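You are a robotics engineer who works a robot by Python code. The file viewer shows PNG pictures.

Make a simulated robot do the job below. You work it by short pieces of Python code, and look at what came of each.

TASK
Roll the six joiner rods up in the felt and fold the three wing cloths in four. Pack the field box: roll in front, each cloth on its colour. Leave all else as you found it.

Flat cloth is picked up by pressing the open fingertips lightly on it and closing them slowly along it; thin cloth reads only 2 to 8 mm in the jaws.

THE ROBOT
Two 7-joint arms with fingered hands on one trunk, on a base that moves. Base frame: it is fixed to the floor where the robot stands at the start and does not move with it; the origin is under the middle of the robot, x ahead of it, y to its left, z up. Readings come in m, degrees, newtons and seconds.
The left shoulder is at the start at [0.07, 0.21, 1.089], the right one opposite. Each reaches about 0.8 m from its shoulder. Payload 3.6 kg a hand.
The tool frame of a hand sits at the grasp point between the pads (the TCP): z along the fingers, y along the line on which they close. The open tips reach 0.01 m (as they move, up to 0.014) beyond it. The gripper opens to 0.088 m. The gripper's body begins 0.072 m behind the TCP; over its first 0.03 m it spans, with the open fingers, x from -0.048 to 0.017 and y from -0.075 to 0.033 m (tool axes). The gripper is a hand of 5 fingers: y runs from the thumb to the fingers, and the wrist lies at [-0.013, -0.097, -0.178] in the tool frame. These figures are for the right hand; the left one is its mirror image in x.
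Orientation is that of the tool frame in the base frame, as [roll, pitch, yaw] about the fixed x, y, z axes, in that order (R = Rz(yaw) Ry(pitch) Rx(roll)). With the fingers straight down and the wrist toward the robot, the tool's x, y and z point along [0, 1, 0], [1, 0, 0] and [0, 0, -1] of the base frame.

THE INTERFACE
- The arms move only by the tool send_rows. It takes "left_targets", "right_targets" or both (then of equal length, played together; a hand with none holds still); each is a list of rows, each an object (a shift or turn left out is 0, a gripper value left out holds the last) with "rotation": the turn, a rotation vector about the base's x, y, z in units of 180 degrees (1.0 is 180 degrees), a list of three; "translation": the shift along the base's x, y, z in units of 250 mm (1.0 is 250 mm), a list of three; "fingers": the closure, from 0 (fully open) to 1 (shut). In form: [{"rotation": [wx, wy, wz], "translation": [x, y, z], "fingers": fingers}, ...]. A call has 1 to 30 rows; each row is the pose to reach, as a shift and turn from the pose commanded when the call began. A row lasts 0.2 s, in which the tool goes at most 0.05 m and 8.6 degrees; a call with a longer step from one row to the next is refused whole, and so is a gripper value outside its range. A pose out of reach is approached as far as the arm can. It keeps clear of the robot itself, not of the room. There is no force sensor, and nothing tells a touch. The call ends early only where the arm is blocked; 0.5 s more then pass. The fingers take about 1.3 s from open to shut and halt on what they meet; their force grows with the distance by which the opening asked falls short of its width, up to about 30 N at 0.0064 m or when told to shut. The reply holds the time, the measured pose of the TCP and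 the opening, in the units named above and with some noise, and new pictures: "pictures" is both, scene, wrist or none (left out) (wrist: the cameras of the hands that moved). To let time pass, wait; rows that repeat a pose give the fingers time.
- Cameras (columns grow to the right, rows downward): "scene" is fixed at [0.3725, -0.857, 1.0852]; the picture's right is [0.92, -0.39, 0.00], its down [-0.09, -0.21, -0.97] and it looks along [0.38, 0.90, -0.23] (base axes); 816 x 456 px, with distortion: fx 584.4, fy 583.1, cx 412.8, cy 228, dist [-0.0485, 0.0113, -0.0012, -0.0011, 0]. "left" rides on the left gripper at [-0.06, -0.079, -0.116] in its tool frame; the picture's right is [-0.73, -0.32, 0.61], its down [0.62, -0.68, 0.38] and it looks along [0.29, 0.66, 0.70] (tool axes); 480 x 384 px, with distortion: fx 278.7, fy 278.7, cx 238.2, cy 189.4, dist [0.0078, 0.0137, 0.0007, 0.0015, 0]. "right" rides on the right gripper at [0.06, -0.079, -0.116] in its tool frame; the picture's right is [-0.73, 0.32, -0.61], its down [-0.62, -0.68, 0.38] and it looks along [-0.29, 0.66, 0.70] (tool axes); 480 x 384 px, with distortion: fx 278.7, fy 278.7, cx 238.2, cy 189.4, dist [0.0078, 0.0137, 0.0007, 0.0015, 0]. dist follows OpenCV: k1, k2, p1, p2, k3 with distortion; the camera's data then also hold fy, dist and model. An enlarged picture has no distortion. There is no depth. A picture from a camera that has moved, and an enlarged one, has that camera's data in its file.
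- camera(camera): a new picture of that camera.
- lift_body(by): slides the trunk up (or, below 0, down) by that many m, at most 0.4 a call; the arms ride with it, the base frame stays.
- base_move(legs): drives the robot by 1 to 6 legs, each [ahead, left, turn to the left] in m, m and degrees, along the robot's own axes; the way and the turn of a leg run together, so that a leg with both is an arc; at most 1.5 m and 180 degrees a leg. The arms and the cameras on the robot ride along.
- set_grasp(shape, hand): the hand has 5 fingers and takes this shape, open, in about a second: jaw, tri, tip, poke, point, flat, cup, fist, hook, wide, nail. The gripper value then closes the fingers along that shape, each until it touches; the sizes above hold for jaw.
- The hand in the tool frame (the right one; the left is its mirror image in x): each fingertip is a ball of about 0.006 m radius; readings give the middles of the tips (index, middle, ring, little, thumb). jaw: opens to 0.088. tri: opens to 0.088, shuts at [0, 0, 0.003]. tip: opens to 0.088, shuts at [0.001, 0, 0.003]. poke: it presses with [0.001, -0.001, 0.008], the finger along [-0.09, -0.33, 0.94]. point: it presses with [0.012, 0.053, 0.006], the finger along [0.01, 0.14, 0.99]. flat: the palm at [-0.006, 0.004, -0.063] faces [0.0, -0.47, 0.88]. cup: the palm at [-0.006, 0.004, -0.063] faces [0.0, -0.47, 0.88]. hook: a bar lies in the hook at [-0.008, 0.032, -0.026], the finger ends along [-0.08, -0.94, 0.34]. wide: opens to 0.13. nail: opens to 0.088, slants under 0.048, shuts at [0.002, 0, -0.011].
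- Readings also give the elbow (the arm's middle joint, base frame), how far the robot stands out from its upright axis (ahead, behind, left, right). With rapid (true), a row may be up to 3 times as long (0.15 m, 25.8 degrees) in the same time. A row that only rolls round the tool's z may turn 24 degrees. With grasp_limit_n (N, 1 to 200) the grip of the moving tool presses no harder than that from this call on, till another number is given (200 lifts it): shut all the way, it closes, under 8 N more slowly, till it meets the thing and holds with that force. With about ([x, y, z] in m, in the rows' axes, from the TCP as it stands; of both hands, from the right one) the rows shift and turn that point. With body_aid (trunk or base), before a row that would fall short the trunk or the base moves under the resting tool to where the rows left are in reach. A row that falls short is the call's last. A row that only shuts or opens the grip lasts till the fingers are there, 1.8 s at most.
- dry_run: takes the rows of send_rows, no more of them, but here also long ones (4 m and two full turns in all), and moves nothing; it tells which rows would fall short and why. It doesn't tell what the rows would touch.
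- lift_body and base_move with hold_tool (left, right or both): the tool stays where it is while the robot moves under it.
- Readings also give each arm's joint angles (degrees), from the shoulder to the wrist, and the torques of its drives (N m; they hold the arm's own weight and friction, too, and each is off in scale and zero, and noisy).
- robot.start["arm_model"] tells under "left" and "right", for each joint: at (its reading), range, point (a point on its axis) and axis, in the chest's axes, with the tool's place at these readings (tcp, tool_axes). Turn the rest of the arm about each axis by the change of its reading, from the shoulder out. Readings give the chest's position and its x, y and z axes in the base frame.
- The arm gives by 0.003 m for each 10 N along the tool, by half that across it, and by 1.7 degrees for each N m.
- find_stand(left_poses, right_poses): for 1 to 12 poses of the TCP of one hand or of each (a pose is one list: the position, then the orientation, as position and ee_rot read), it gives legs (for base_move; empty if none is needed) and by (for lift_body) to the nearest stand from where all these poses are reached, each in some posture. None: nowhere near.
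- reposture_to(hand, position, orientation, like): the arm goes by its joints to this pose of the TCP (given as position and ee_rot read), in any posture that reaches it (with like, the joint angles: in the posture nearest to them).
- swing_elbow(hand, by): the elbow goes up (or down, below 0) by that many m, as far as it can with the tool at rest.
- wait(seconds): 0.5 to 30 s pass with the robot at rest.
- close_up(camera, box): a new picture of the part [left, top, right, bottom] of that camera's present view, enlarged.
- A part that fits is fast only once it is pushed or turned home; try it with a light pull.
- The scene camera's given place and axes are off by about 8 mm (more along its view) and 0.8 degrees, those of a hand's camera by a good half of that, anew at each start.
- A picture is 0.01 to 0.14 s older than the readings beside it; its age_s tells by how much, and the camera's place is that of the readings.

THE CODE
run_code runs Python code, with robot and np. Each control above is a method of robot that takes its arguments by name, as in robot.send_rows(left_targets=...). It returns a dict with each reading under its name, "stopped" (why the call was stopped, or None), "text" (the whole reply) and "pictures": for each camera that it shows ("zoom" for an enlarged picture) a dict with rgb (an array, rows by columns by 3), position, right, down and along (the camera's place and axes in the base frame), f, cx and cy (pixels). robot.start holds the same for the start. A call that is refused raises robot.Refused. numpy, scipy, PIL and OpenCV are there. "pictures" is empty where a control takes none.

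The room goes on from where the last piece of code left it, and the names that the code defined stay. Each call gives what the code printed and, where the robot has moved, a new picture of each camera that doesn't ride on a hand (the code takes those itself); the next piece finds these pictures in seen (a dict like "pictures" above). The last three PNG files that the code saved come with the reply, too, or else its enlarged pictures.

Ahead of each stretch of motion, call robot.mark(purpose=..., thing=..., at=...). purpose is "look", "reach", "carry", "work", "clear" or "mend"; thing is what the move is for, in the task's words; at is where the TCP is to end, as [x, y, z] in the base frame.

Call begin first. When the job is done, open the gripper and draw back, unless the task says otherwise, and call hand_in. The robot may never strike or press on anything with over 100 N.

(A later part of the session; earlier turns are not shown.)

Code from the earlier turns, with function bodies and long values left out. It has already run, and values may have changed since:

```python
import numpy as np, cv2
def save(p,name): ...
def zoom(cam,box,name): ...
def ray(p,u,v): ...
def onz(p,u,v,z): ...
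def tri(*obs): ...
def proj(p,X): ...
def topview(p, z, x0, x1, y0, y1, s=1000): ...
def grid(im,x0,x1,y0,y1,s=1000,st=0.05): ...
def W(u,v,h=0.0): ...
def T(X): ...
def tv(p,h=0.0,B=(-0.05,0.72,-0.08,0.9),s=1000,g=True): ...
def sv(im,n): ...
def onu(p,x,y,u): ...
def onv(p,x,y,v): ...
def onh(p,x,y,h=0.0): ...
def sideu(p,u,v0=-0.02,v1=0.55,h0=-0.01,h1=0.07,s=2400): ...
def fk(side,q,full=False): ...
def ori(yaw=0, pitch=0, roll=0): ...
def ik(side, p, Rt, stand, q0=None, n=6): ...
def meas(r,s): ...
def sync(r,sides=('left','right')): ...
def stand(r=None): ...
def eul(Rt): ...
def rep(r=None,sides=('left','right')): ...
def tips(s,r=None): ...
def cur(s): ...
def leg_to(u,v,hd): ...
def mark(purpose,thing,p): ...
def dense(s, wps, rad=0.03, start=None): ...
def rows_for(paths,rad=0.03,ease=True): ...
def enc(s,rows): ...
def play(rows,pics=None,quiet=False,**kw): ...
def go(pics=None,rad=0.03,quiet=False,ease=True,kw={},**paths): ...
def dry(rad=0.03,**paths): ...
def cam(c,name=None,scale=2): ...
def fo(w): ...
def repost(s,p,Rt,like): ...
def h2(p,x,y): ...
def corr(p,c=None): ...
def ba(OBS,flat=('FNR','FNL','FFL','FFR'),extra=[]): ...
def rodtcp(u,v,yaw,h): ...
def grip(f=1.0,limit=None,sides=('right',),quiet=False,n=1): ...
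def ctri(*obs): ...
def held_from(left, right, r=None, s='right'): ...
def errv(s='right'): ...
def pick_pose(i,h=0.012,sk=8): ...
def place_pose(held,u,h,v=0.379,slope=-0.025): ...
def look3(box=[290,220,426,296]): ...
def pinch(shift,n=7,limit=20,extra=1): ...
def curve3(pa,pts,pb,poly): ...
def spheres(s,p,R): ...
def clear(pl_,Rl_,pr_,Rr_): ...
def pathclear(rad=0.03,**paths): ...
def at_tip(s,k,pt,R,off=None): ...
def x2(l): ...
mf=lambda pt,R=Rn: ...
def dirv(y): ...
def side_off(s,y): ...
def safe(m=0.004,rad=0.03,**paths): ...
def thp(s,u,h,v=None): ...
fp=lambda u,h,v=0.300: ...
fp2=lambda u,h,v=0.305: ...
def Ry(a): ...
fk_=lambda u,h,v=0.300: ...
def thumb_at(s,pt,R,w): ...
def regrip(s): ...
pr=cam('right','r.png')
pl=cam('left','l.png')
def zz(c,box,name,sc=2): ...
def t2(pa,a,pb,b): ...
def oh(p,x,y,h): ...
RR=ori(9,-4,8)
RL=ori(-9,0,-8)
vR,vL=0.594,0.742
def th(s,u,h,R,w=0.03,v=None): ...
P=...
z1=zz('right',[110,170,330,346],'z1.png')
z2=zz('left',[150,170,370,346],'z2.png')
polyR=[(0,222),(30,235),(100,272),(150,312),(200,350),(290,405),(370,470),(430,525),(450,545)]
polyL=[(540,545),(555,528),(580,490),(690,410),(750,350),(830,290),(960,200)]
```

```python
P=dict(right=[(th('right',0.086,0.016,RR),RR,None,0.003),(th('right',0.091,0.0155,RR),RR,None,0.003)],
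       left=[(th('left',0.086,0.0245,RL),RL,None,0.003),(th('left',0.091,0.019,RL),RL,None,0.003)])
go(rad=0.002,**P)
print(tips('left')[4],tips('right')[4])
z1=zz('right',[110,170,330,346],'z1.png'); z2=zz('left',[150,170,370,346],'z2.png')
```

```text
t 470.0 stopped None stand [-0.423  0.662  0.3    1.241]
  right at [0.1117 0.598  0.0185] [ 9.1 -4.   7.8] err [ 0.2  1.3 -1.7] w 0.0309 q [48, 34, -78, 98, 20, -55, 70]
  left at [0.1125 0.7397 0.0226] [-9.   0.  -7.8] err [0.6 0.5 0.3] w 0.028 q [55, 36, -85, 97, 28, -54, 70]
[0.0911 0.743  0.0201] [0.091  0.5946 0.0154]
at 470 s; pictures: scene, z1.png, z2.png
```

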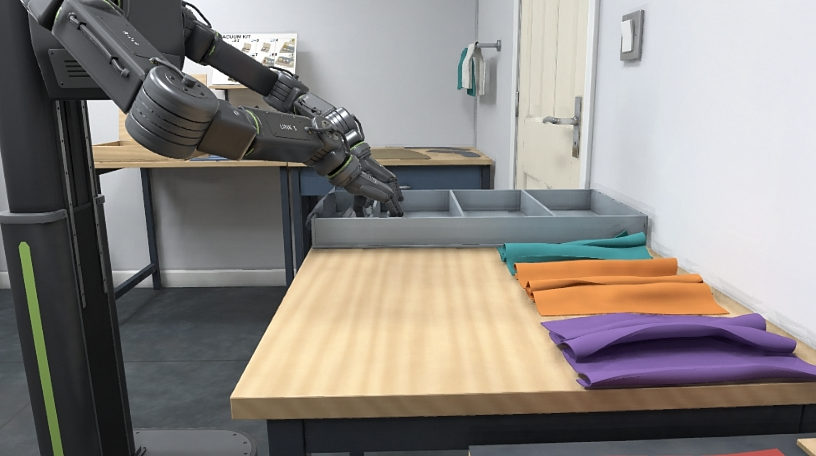

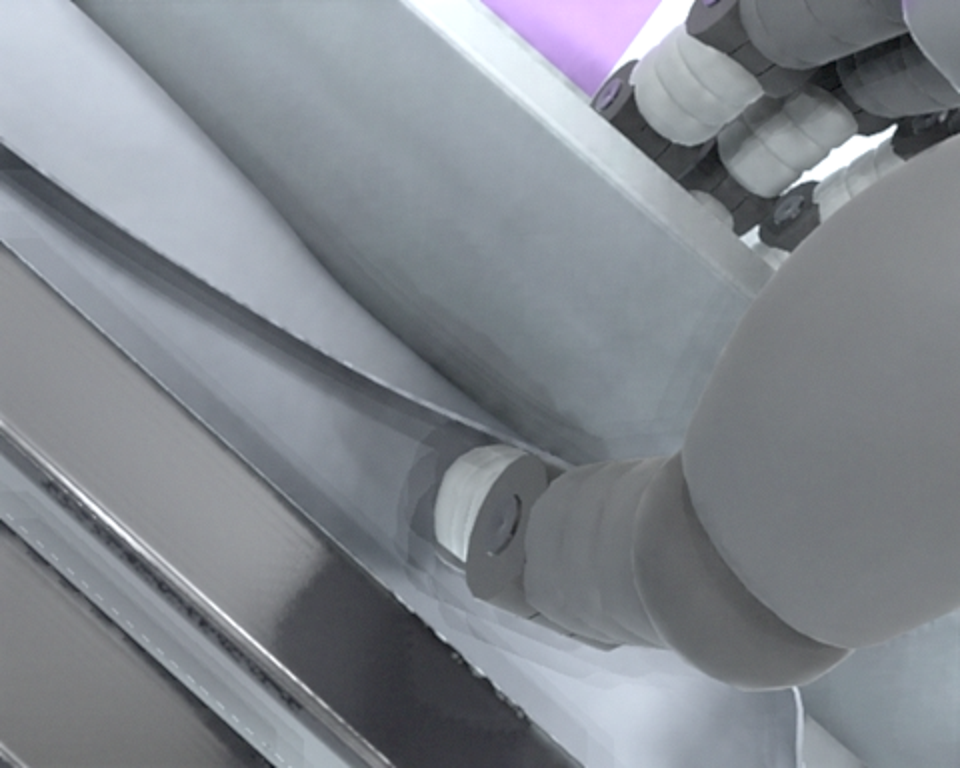

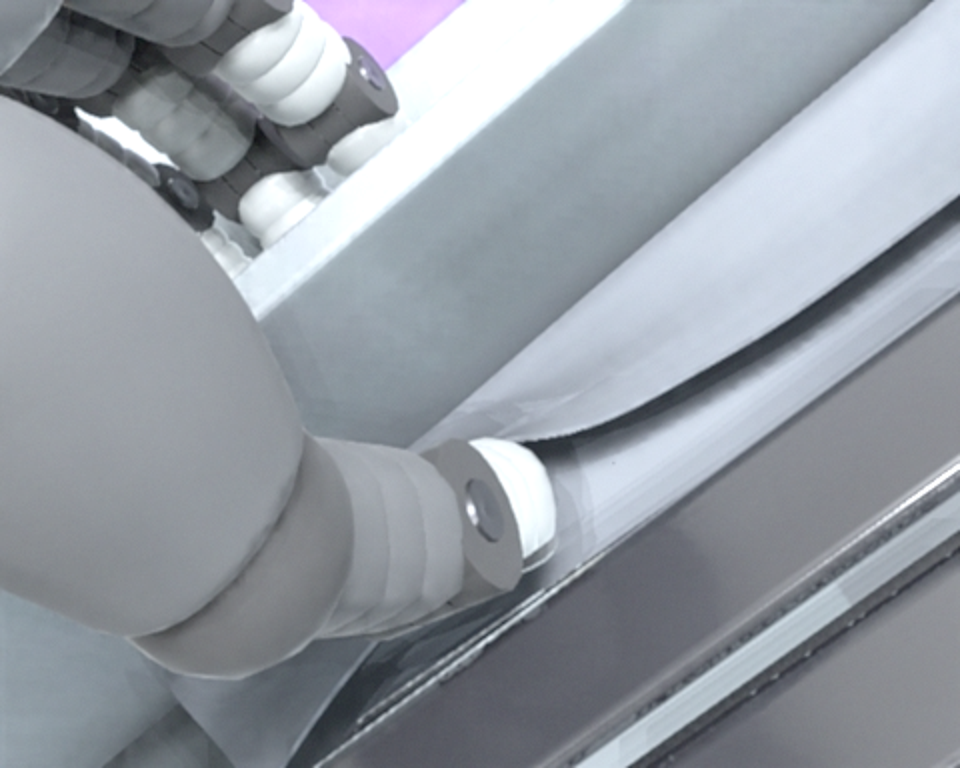

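```python
RR2=ori(9,-9,8); RL2=ori(-9,-7,-8)
mark('work','felt, inner edge',tuple(th('right',0.097,0.04,RR2)))
P=dict(right=[(th('right',0.0968,0.016,RR),RR,None,0.003),(th('right',0.0972,0.036,RR2),RR2,None,0.004)],
       left=[(th('left',0.0975,0.019,RL),RL,None,0.003),(th('left',0.098,0.036,RL2),RL2,None,0.004)])
go(rad=0.001,**P)
print(tips('left')[4],tips('right')[4])
z1=zz('right',[110,170,330,346],'z1.png'); z2=zz('left',[150,170,370,346],'z2.png')
```

```text
t 472.6 stopped None stand [-0.423  0.662  0.3    1.239]
  right at [0.1162 0.5986 0.0409] [ 9.  -8.9  7.8] err [-1.   1.9 -1.6] w 0.0306 q [49, 36, -78, 102, 15, -55, 73]
  left at [0.1191 0.7405 0.0422] [-8.9 -7.1 -7.8] err [0.9 1.2 0.4] w 0.0312 q [53, 38, -83, 102, 20, -53, 73]
[0.0978 0.7438 0.037 ] [0.0951 0.5968 0.0353]
at 473 s; pictures: scene, z1.png, z2.png
```

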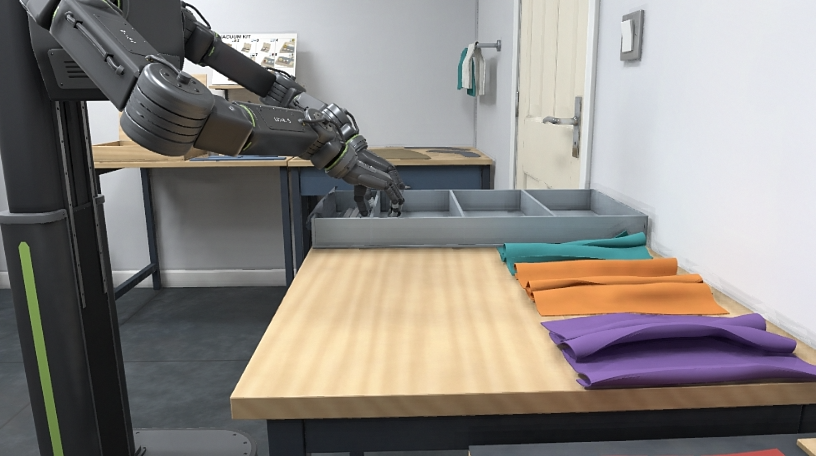

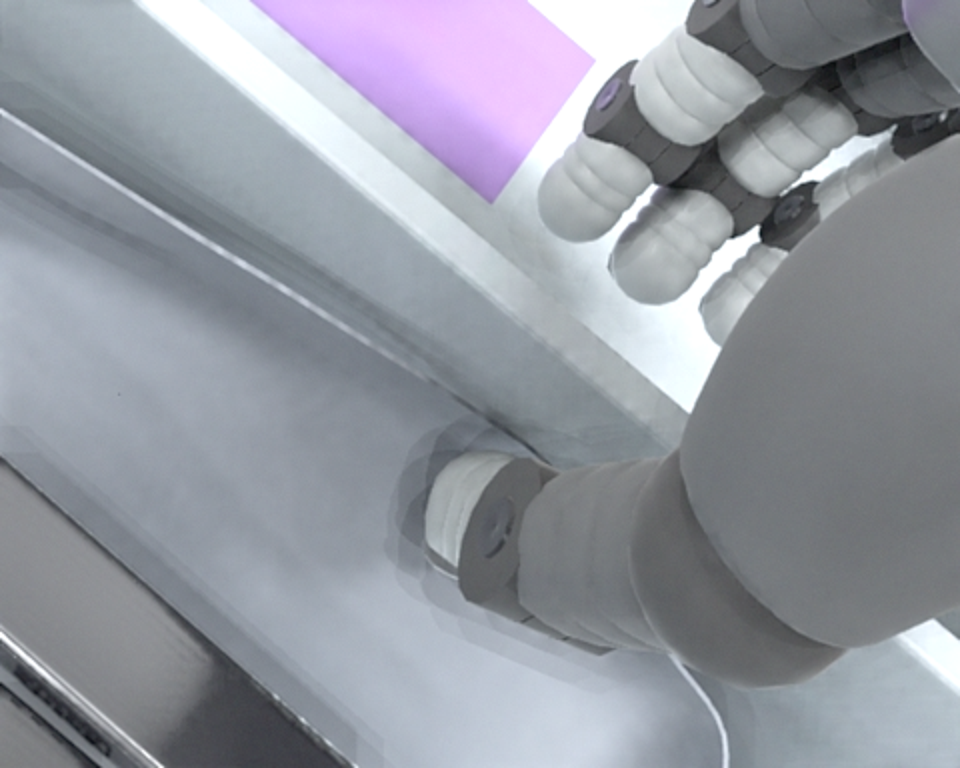

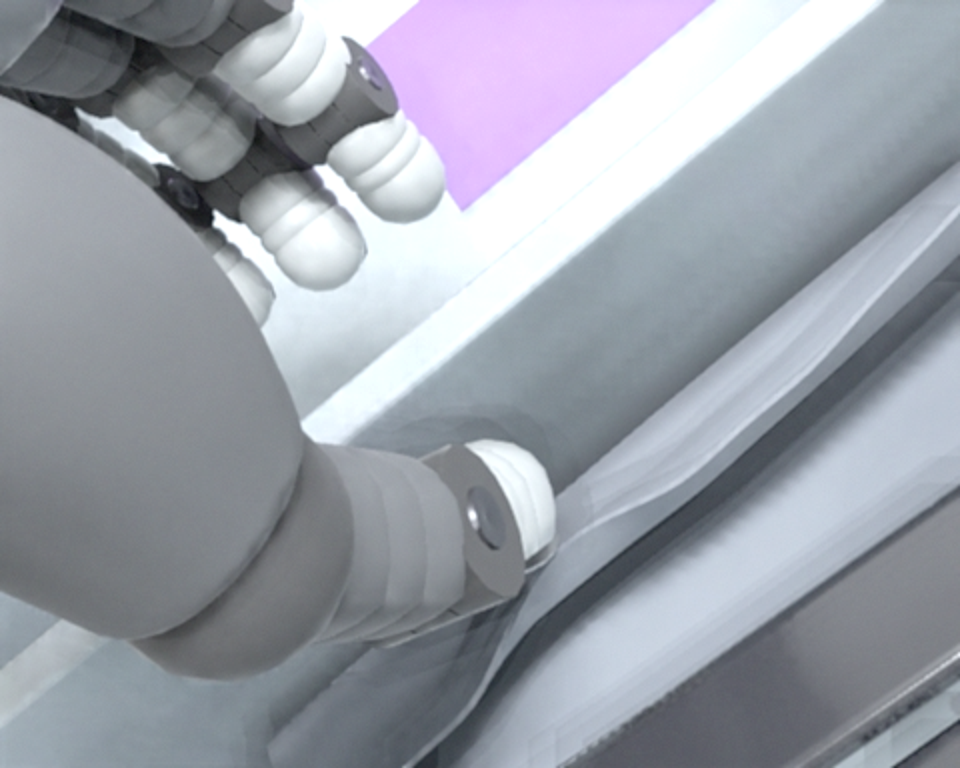

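```python
def ou(p,x,y,u): return np.round(onu(corr(p),x/2-.25,y/2-.25,u),4)
print('R edge on u=.1005',[ou(z1,*xy,0.1005) for xy in [(440,385),(500,425),(545,460),(680,662)]])
print('R edge on h=.04',[oh(z1,*xy,0.04) for xy in [(0,112),(200,240),(440,385),(720,730)]])
print('rim',oh(z1,160,0,.052),oh(z1,675,455,.052),oh(z2,345,445,.052),oh(z2,870,10,.052))
for xy in [(410,762),(490,680),(530,630),(700,495),(950,262)]:
    print([oh(z2,*xy,h)[:2] for h in (0.015,0.025,0.035)])
print('fold',[ou(z2,*xy,0.1025) for xy in [(270,730),(570,480),(750,325),(950,170)]])
print('rods L',oh(z2,560,762,.031),oh(z2,950,490,.031),'R',oh(z1,5,462,.031),oh(z1,350,762,.031))
pr=cam('right','r.png'); pl=cam('left','l.png')
```

```text
R edge on u=.1005 [array([0.1005, 0.6076, 0.041 ]), array([0.1005, 0.5998, 0.0423]), array([0.1005, 0.5935, 0.0425]), array([0.1005, 0.5634, 0.0294])]
R edge on h=.04 [array([0.0926, 0.6615, 0.04  ]), array([0.096 , 0.6377, 0.04  ]), array([0.1013, 0.6075, 0.04  ]), array([0.0898, 0.5621, 0.04  ])]
rim [0.1076 0.6575 0.052 ] [0.1047 0.5837 0.052 ] [0.1049 0.7508 0.052 ] [0.1046 0.6792 0.052 ]
[array([0.0915, 0.7741]), array([0.0866, 0.7697]), array([0.0817, 0.7653])]
[array([0.0931, 0.7605]), array([0.0882, 0.7571]), array([0.0832, 0.7537])]
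[array([0.0948, 0.7532]), array([0.0897, 0.7503]), array([0.0846, 0.7474])]
[array([0.0946, 0.7268]), array([0.0895, 0.7258]), array([0.0844, 0.7248])]
[array([0.0976, 0.6864]), array([0.0923, 0.6883]), array([0.087 , 0.6901])]
fold [array([0.1025, 0.7868, 0.0216]), array([0.1025, 0.7377, 0.0224]), array([0.1025, 0.7092, 0.0237]), array([0.1025, 0.6796, 0.0223])]
rods L [0.0742 0.7523 0.031 ] [0.0714 0.7057 0.031 ] R [0.0697 0.6369 0.031 ] [0.0678 0.5937 0.031 ]
at 473 s; pictures: r.png, l.png
```

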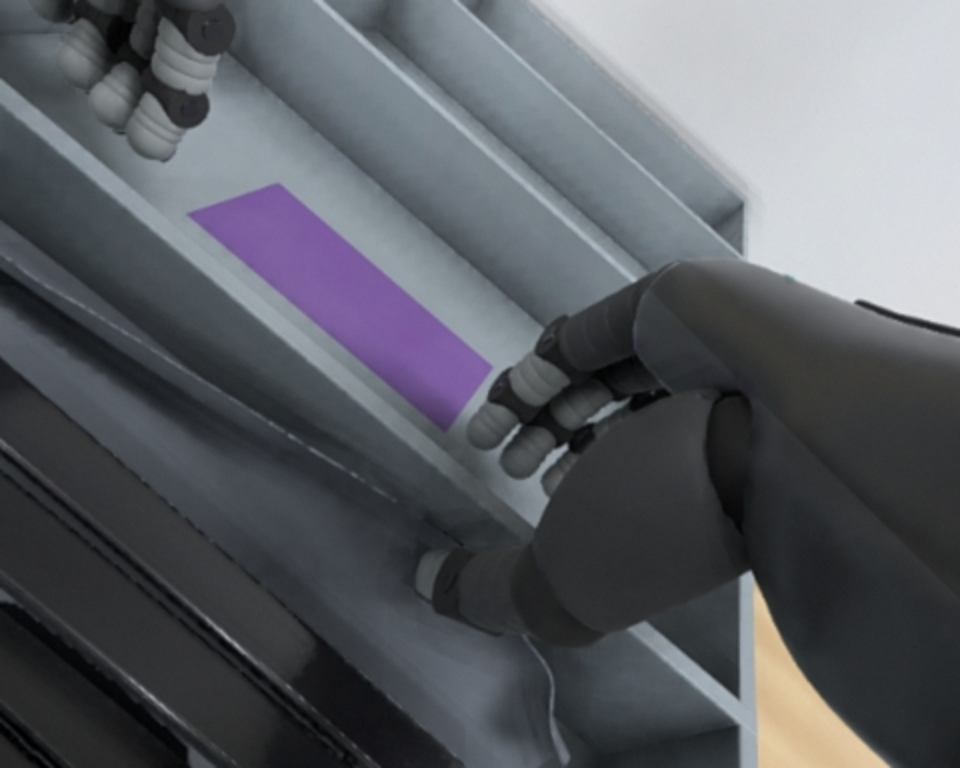

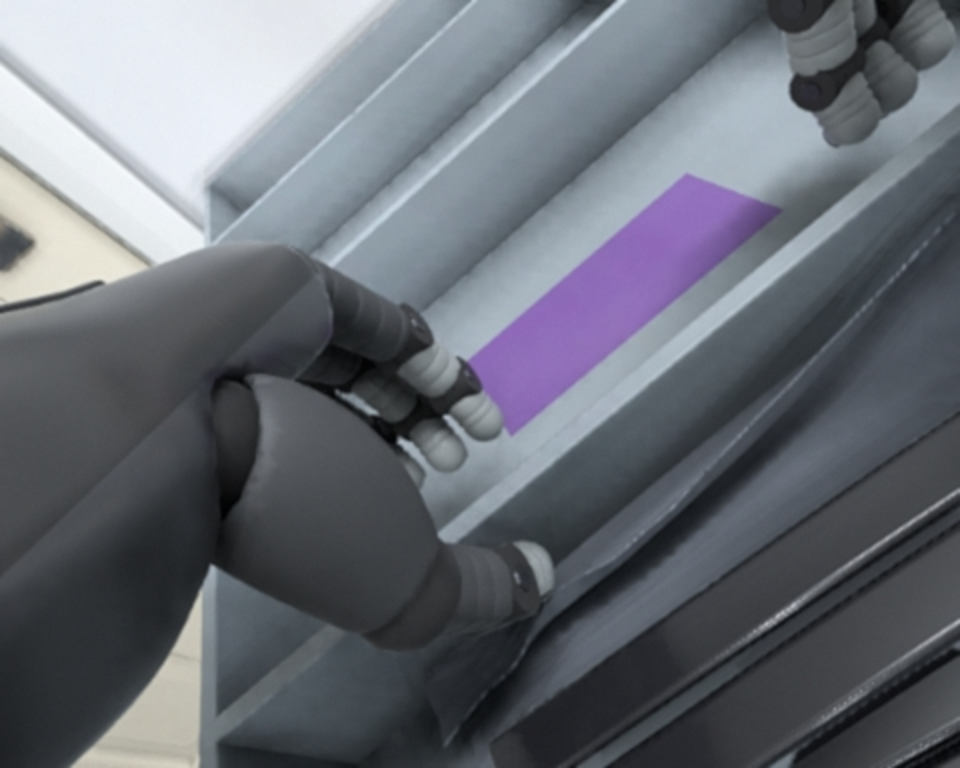

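```python
RR3=ori(9,-16,8)
P=dict(right=[(th('right',0.0995,0.037,RR2),RR2,None,0.003),(th('right',0.1000,0.0505,RR3),RR3,None,0.003)],
       left=[(th('left',0.08,0.041,RL2),RL2,None,0.005)])
safe(rad=0.001,**P)
go(rad=0.001,**P)
print(tips('left')[4],tips('right'))
z1=zz('right',[110,170,330,346],'z1.png'); pr=cam('right','r.png'); pl=cam('left','l.png')
```

```text
clear 0.032
t 475.5 stopped None stand [-0.423  0.662  0.3    1.24 ]
  right at [0.1179 0.5995 0.0583] [  8.8 -15.9   8.2] err [-1.2  2.9 -1.1] w 0.0314 q [46, 38, -76, 106, 5, -54, 77]
  left at [0.1021 0.7403 0.0488] [-8.9 -7.2 -7.8] err [1.8 1.  2. ] w 0.0294 q [53, 40, -83, 106, 18, -56, 76]
[0.081  0.7433 0.0423] [[0.1371 0.6085 0.0627]
 [0.1401 0.5942 0.0599]
 [0.1421 0.5799 0.0612]
 [0.144  0.5668 0.0698]
 [0.0968 0.5961 0.0485]]
at 476 s; pictures: scene, z1.png, r.png, l.png
```

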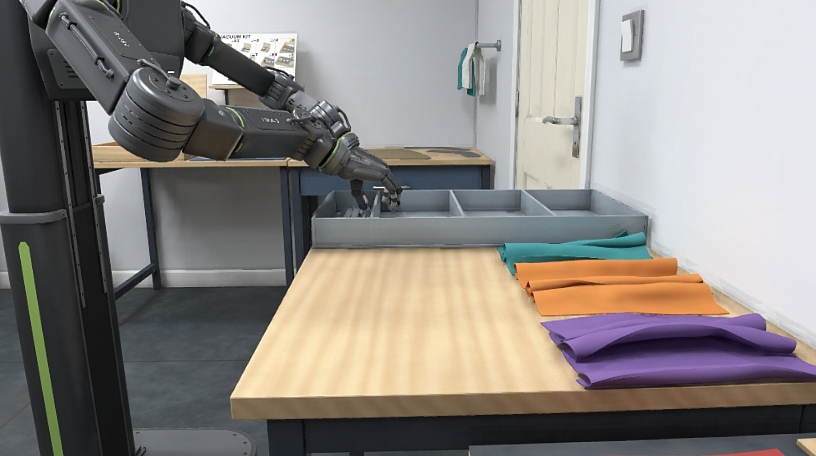

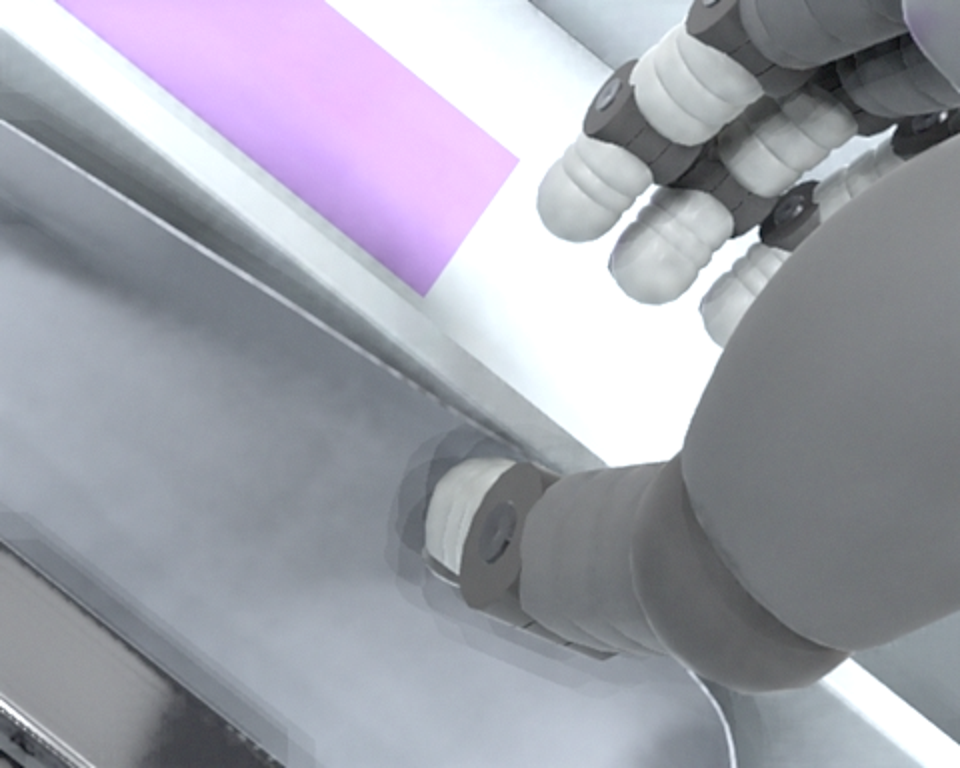

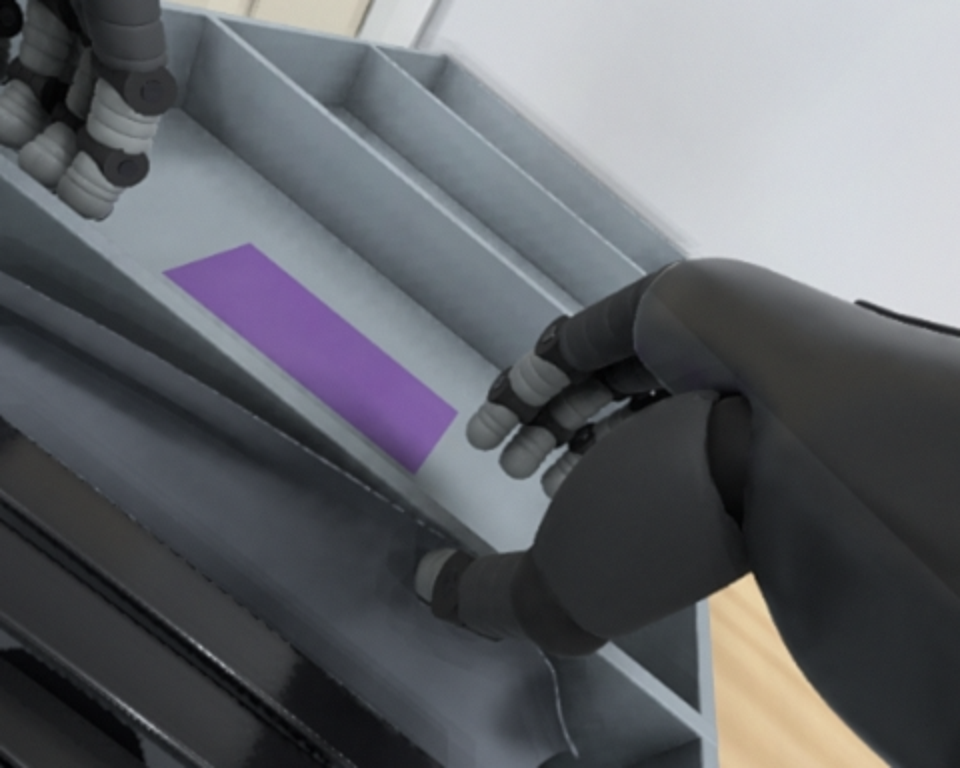

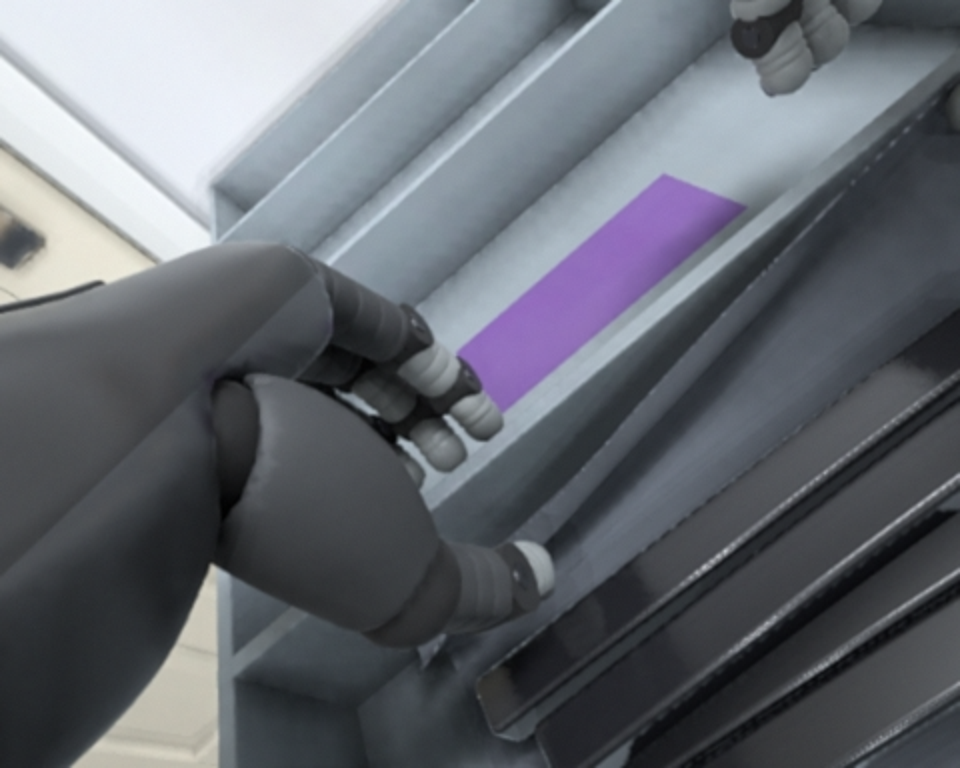

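```python
z2=zz('left',[150,170,370,346],'z2.png')
print('rim',oh(pl,440,540,.052),oh(pl,700,300,.052),oh(pr,10,185,.052),oh(pr,400,490,.052))
for xy in [(545,515),(600,440),(700,330),(800,215),(900,130)]:
    print([oh(pl,*xy,h)[:2] for h in (0.025,0.035,0.045,0.055)])
print('rods L',oh(pl,478,680,.031),oh(pl,700,515,.031),oh(pl,950,320,.031),'R',oh(pr,5,420,.031),oh(pr,450,762,.031))
```

```text
rim [0.0973 0.7557 0.052 ] [0.1026 0.6679 0.052 ] [0.1046 0.7343 0.052 ] [0.1055 0.6163 0.052 ]
[array([0.1021, 0.7344]), array([0.0951, 0.7327]), array([0.088 , 0.7311]), array([0.081 , 0.7294])]
[array([0.1099, 0.7084]), array([0.1023, 0.7087]), array([0.0947, 0.709 ]), array([0.0871, 0.7092])]
[array([0.1175, 0.6646]), array([0.1093, 0.6682]), array([0.1012, 0.6717]), array([0.093 , 0.6752])]
[array([0.127 , 0.6183]), array([0.1181, 0.6253]), array([0.1092, 0.6322]), array([0.1003, 0.6392])]
[array([0.1275, 0.5816]), array([0.1186, 0.5913]), array([0.1097, 0.601 ]), array([0.1008, 0.6108])]
rods L [0.0737 0.7698 0.031 ] [0.0709 0.703  0.031 ] [0.0705 0.6343 0.031 ] R [0.0714 0.6919 0.031 ] [0.0713 0.5708 0.031 ]
at 476 s; pictures: z2.png
```

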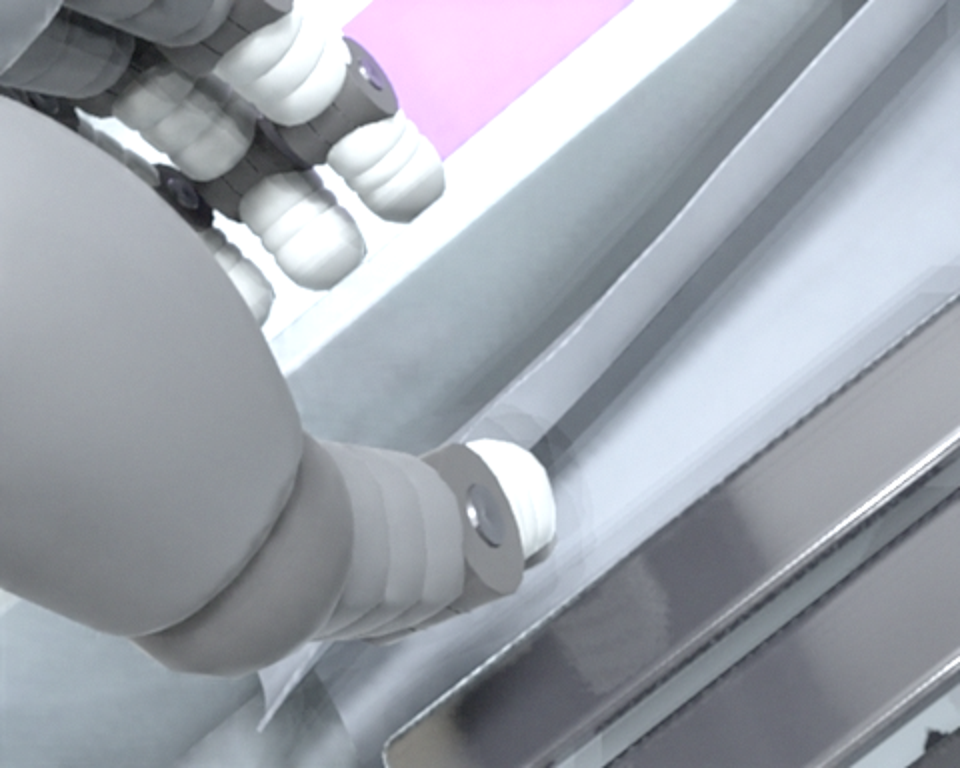

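```python
RL3=ori(-9,-16,-8)
P=dict(left=[(th('left',0.089,0.024,RL),RL,None,0.006),(th('left',0.094,0.020,RL),RL,None,0.004),(th('left',0.1005,0.021,RL),RL,None,0.003),(th('left',0.1008,0.049,RL3),RL3,None,0.0035)])
safe(rad=0.002,**P)
go(rad=0.002,**P)
print(tips('left')[4],tips('right')[4])
z2=zz('left',[150,170,370,346],'z2.png'); pr=cam('right','r.png'); pl=cam('left','l.png')
```

```text
clear 0.033
t 480.5 stopped None stand [-0.423  0.662  0.3    1.24 ]
  left at [0.1207 0.7398 0.0591] [ -9.  -15.8  -8.1] err [0.8 0.4 1.2] w 0.0294 q [50, 40, -82, 106, 6, -52, 80]
[0.1018 0.7427 0.0513] [0.0987 0.596  0.0509]
at 481 s; pictures: scene, z2.png, r.png, l.png
```

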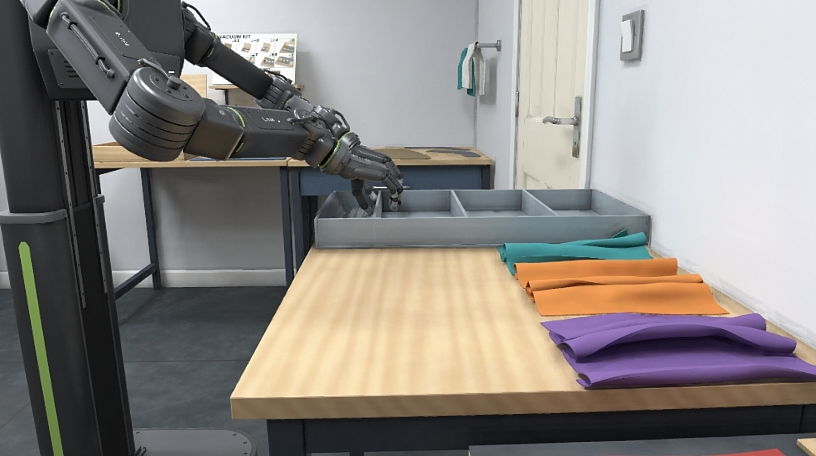

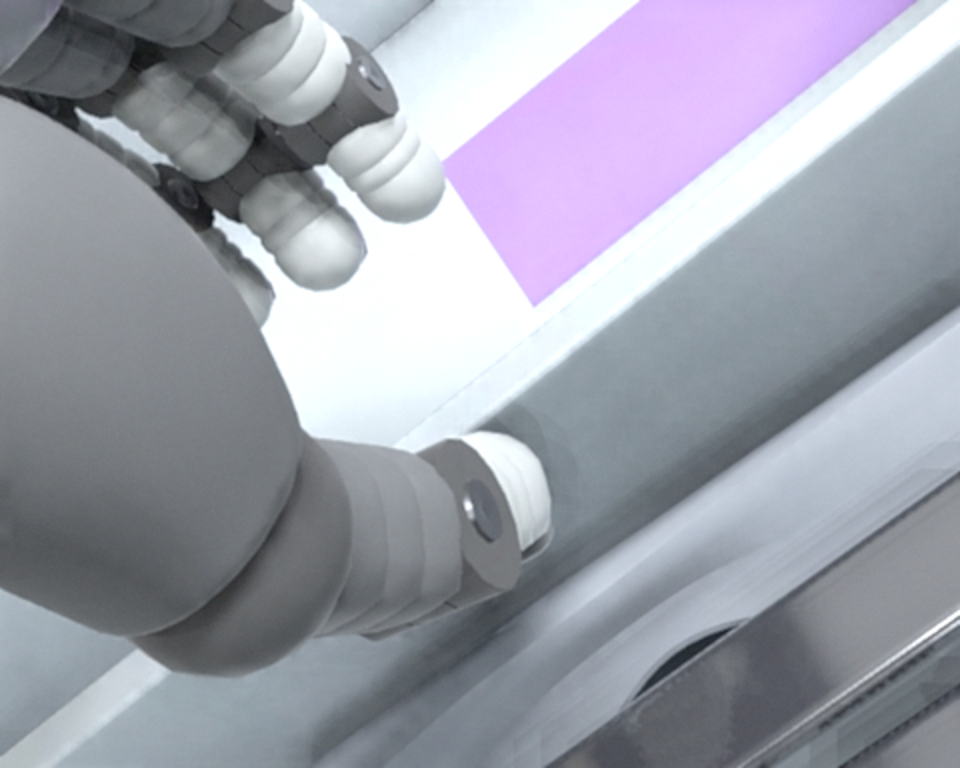

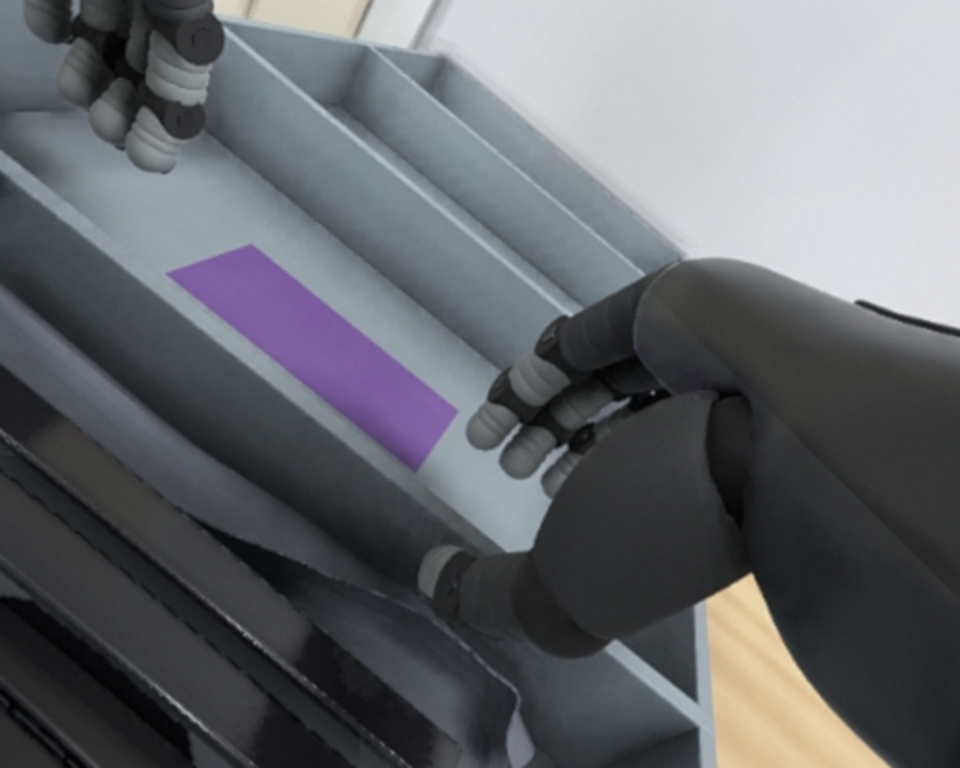

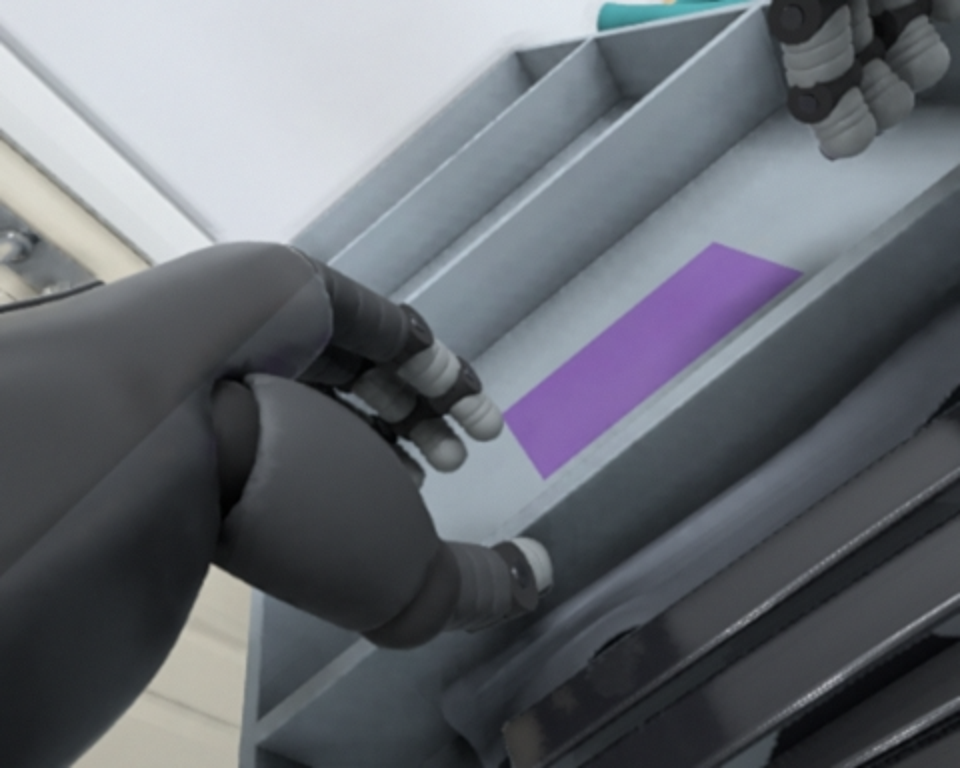

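```python
z1=zz('right',[80,220,285,384],'z1.png'); z2=zz('left',[200,200,430,384],'z2.png')
print('rim',oh(pl,530,525,.052),oh(pl,950,200,.052),oh(pr,5,170,.052),oh(pr,480,550,.052))
print('rods L',oh(pl,505,725,.031),oh(pl,700,585,.031),oh(pl,950,405,.031),'R',oh(pr,5,365,.031),oh(pr,460,745,.031))
for xy in [(195,515),(260,545),(330,575),(430,615),(515,690)]:
    print([oh(pr,*xy,h)[:2] for h in (0.015,0.025,0.035,0.045)])
print('fold',[ou(pr,*xy,0.107) for xy in [(5,290),(190,440),(370,565)]],[ou(pl,*xy,0.107) for xy in [(445,690),(700,505),(950,310)]])
pz=zoom('scene',[290,170,426,246],'zt.png'); pz['cam']='scene'
```

```text
rim [0.1066 0.7346 0.052 ] [0.1051 0.6113 0.052 ] [0.1101 0.741  0.052 ] [0.109  0.5901 0.052 ]
rods L [0.0829 0.7677 0.031 ] [0.0808 0.7117 0.031 ] [0.0792 0.6461 0.031 ] R [0.083  0.7049 0.031 ] [0.0776 0.569  0.031 ]
[array([0.0919, 0.6534]), array([0.0857, 0.6515]), array([0.0796, 0.6495]), array([0.0734, 0.6475])]
[array([0.0964, 0.6356]), array([0.0899, 0.6349]), array([0.0835, 0.6341]), array([0.077 , 0.6334])]
[array([0.1022, 0.6154]), array([0.0953, 0.6161]), array([0.0885, 0.6168]), array([0.0816, 0.6175])]
[array([0.1122, 0.584 ]), array([0.1046, 0.5869]), array([0.0971, 0.5899]), array([0.0895, 0.5928])]
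[array([0.1101, 0.5504]), array([0.1027, 0.5557]), array([0.0952, 0.5611]), array([0.0878, 0.5664])]
fold [array([0.107 , 0.7331, 0.0198]), array([0.107 , 0.6699, 0.0173]), array([0.107 , 0.6084, 0.0228])] [array([0.107 , 0.7853, 0.022 ]), array([0.107 , 0.6971, 0.0167]), array([0.107 , 0.6141, 0.0178])]
zt.png (453, 816, 3) {'f': 3465.2, 'cx': 733.4, 'cy': 345.1}
at 481 s; pictures: z1.png, z2.png, zt.png
```

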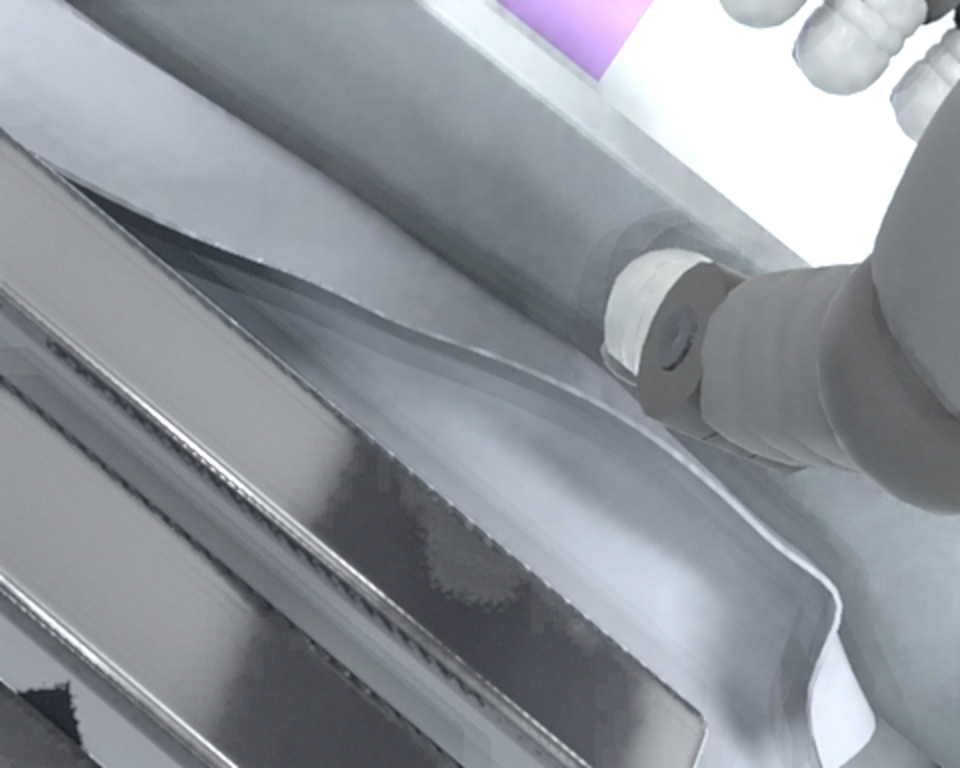

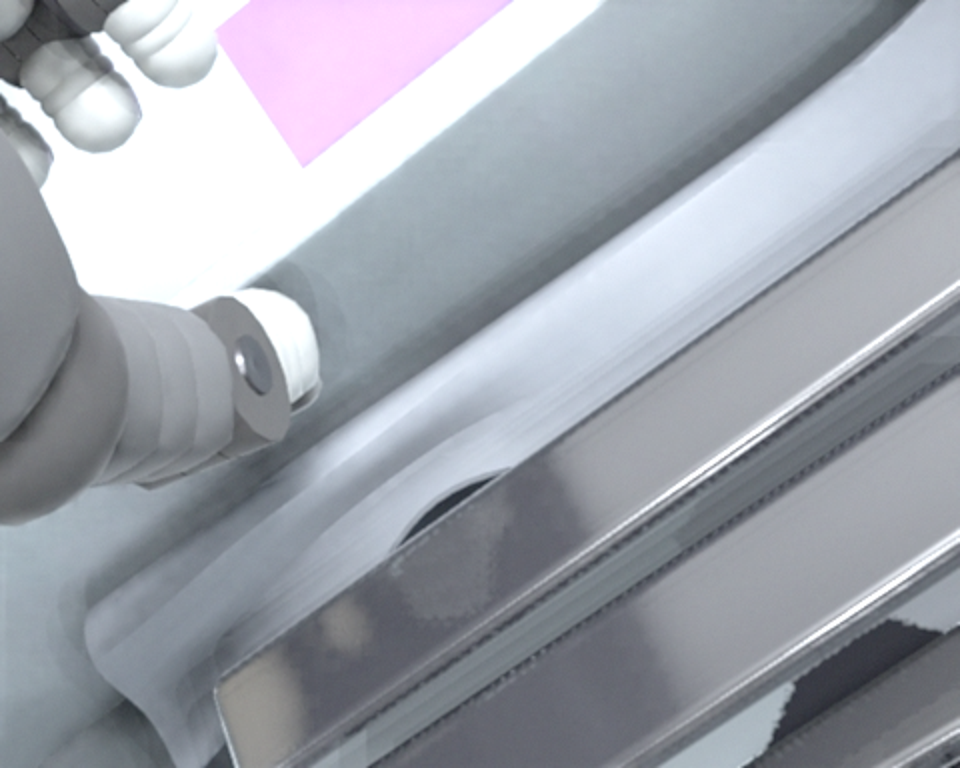

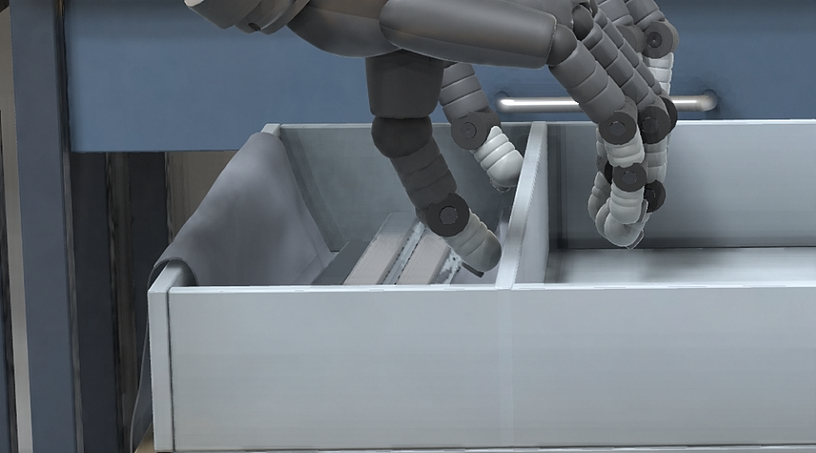

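```python
RA=ori(4,2,3); RB=ori(4,-27,2); RLw=ori(-9,-8,-8)
vR=0.590
P=dict(right=[(th('right',0.0895,0.044,ori(6,-6,5)),ori(6,-6,5),None,0.008),(th('right',0.0905,0.024,RA),RA,None,0.006),(th('right',0.097,0.0215,RA),RA,None,0.003),
              (th('right',0.1035,0.023,RA),RA,None,0.003),(th('right',0.1045,0.047,ori(4,-20,2)),ori(4,-20,2),None,0.003)],
       left=[(th('left',0.088,0.075,RLw,v=0.755),RLw,None,0.01)])
safe(rad=0.002,**P)
r=dry(0.002,right=P['right']+[(th('right',0.1045,0.053,RB),RB,None,0.003)]); print(r['text'][:150])
mark('mend','felt, inner edge',tuple(P['right'][-1][0]))
go(rad=0.002,**P)
print(tips('left')[4],tips('right'))
z1=zz('right',[110,170,330,346],'z1.png'); pr=cam('right','r.png'); pz=zoom('scene',[290,170,426,246],'zt.png'); pz['cam']='scene'
```

```text
clear 0.026
25 rows: every row is in reach
right fingertips at the last pose, as now bent (base frame): [[0.757, 0.144, 0.892], [0.753, 0.131, 0.892], [0.748, 0.118, 0.894], [0.742, 0.107, 0.904], [0.719, 0.151, 0.873]]
every row is in reach
right fingertips at the last pose, as now bent (base frame): [[0.757, 0.144, 0.892], [0.753, 0.131, 0.892], [0.748, 0.118, 0.894
t 485.5 stopped None stand [-0.423  0.662  0.3    1.241]
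  right at [0.1198 0.5939 0.056 ] [  4.3 -19.9   2.1] err [-3.2  2.7 -1.3] w 0.0312 q [46, 34, -79, 106, -5, -65, 82]
  left at [0.1079 0.7525 0.0819] [-8.8 -8.3 -8.2] err [-0.3  0.2  0.7] w 0.0309 q [56, 43, -81, 110, 22, -56, 74]
[0.0869 0.7555 0.0767] [[0.1396 0.6011 0.0612]
 [0.141  0.5864 0.0599]
 [0.1413 0.5722 0.0627]
 [0.141  0.5599 0.0725]
 [0.0982 0.5928 0.0463]]
zt.png (453, 816, 3) {'f': 3465.2, 'cx': 733.4, 'cy': 345.1}
at 486 s; pictures: scene, z1.png, r.png, zt.png
```

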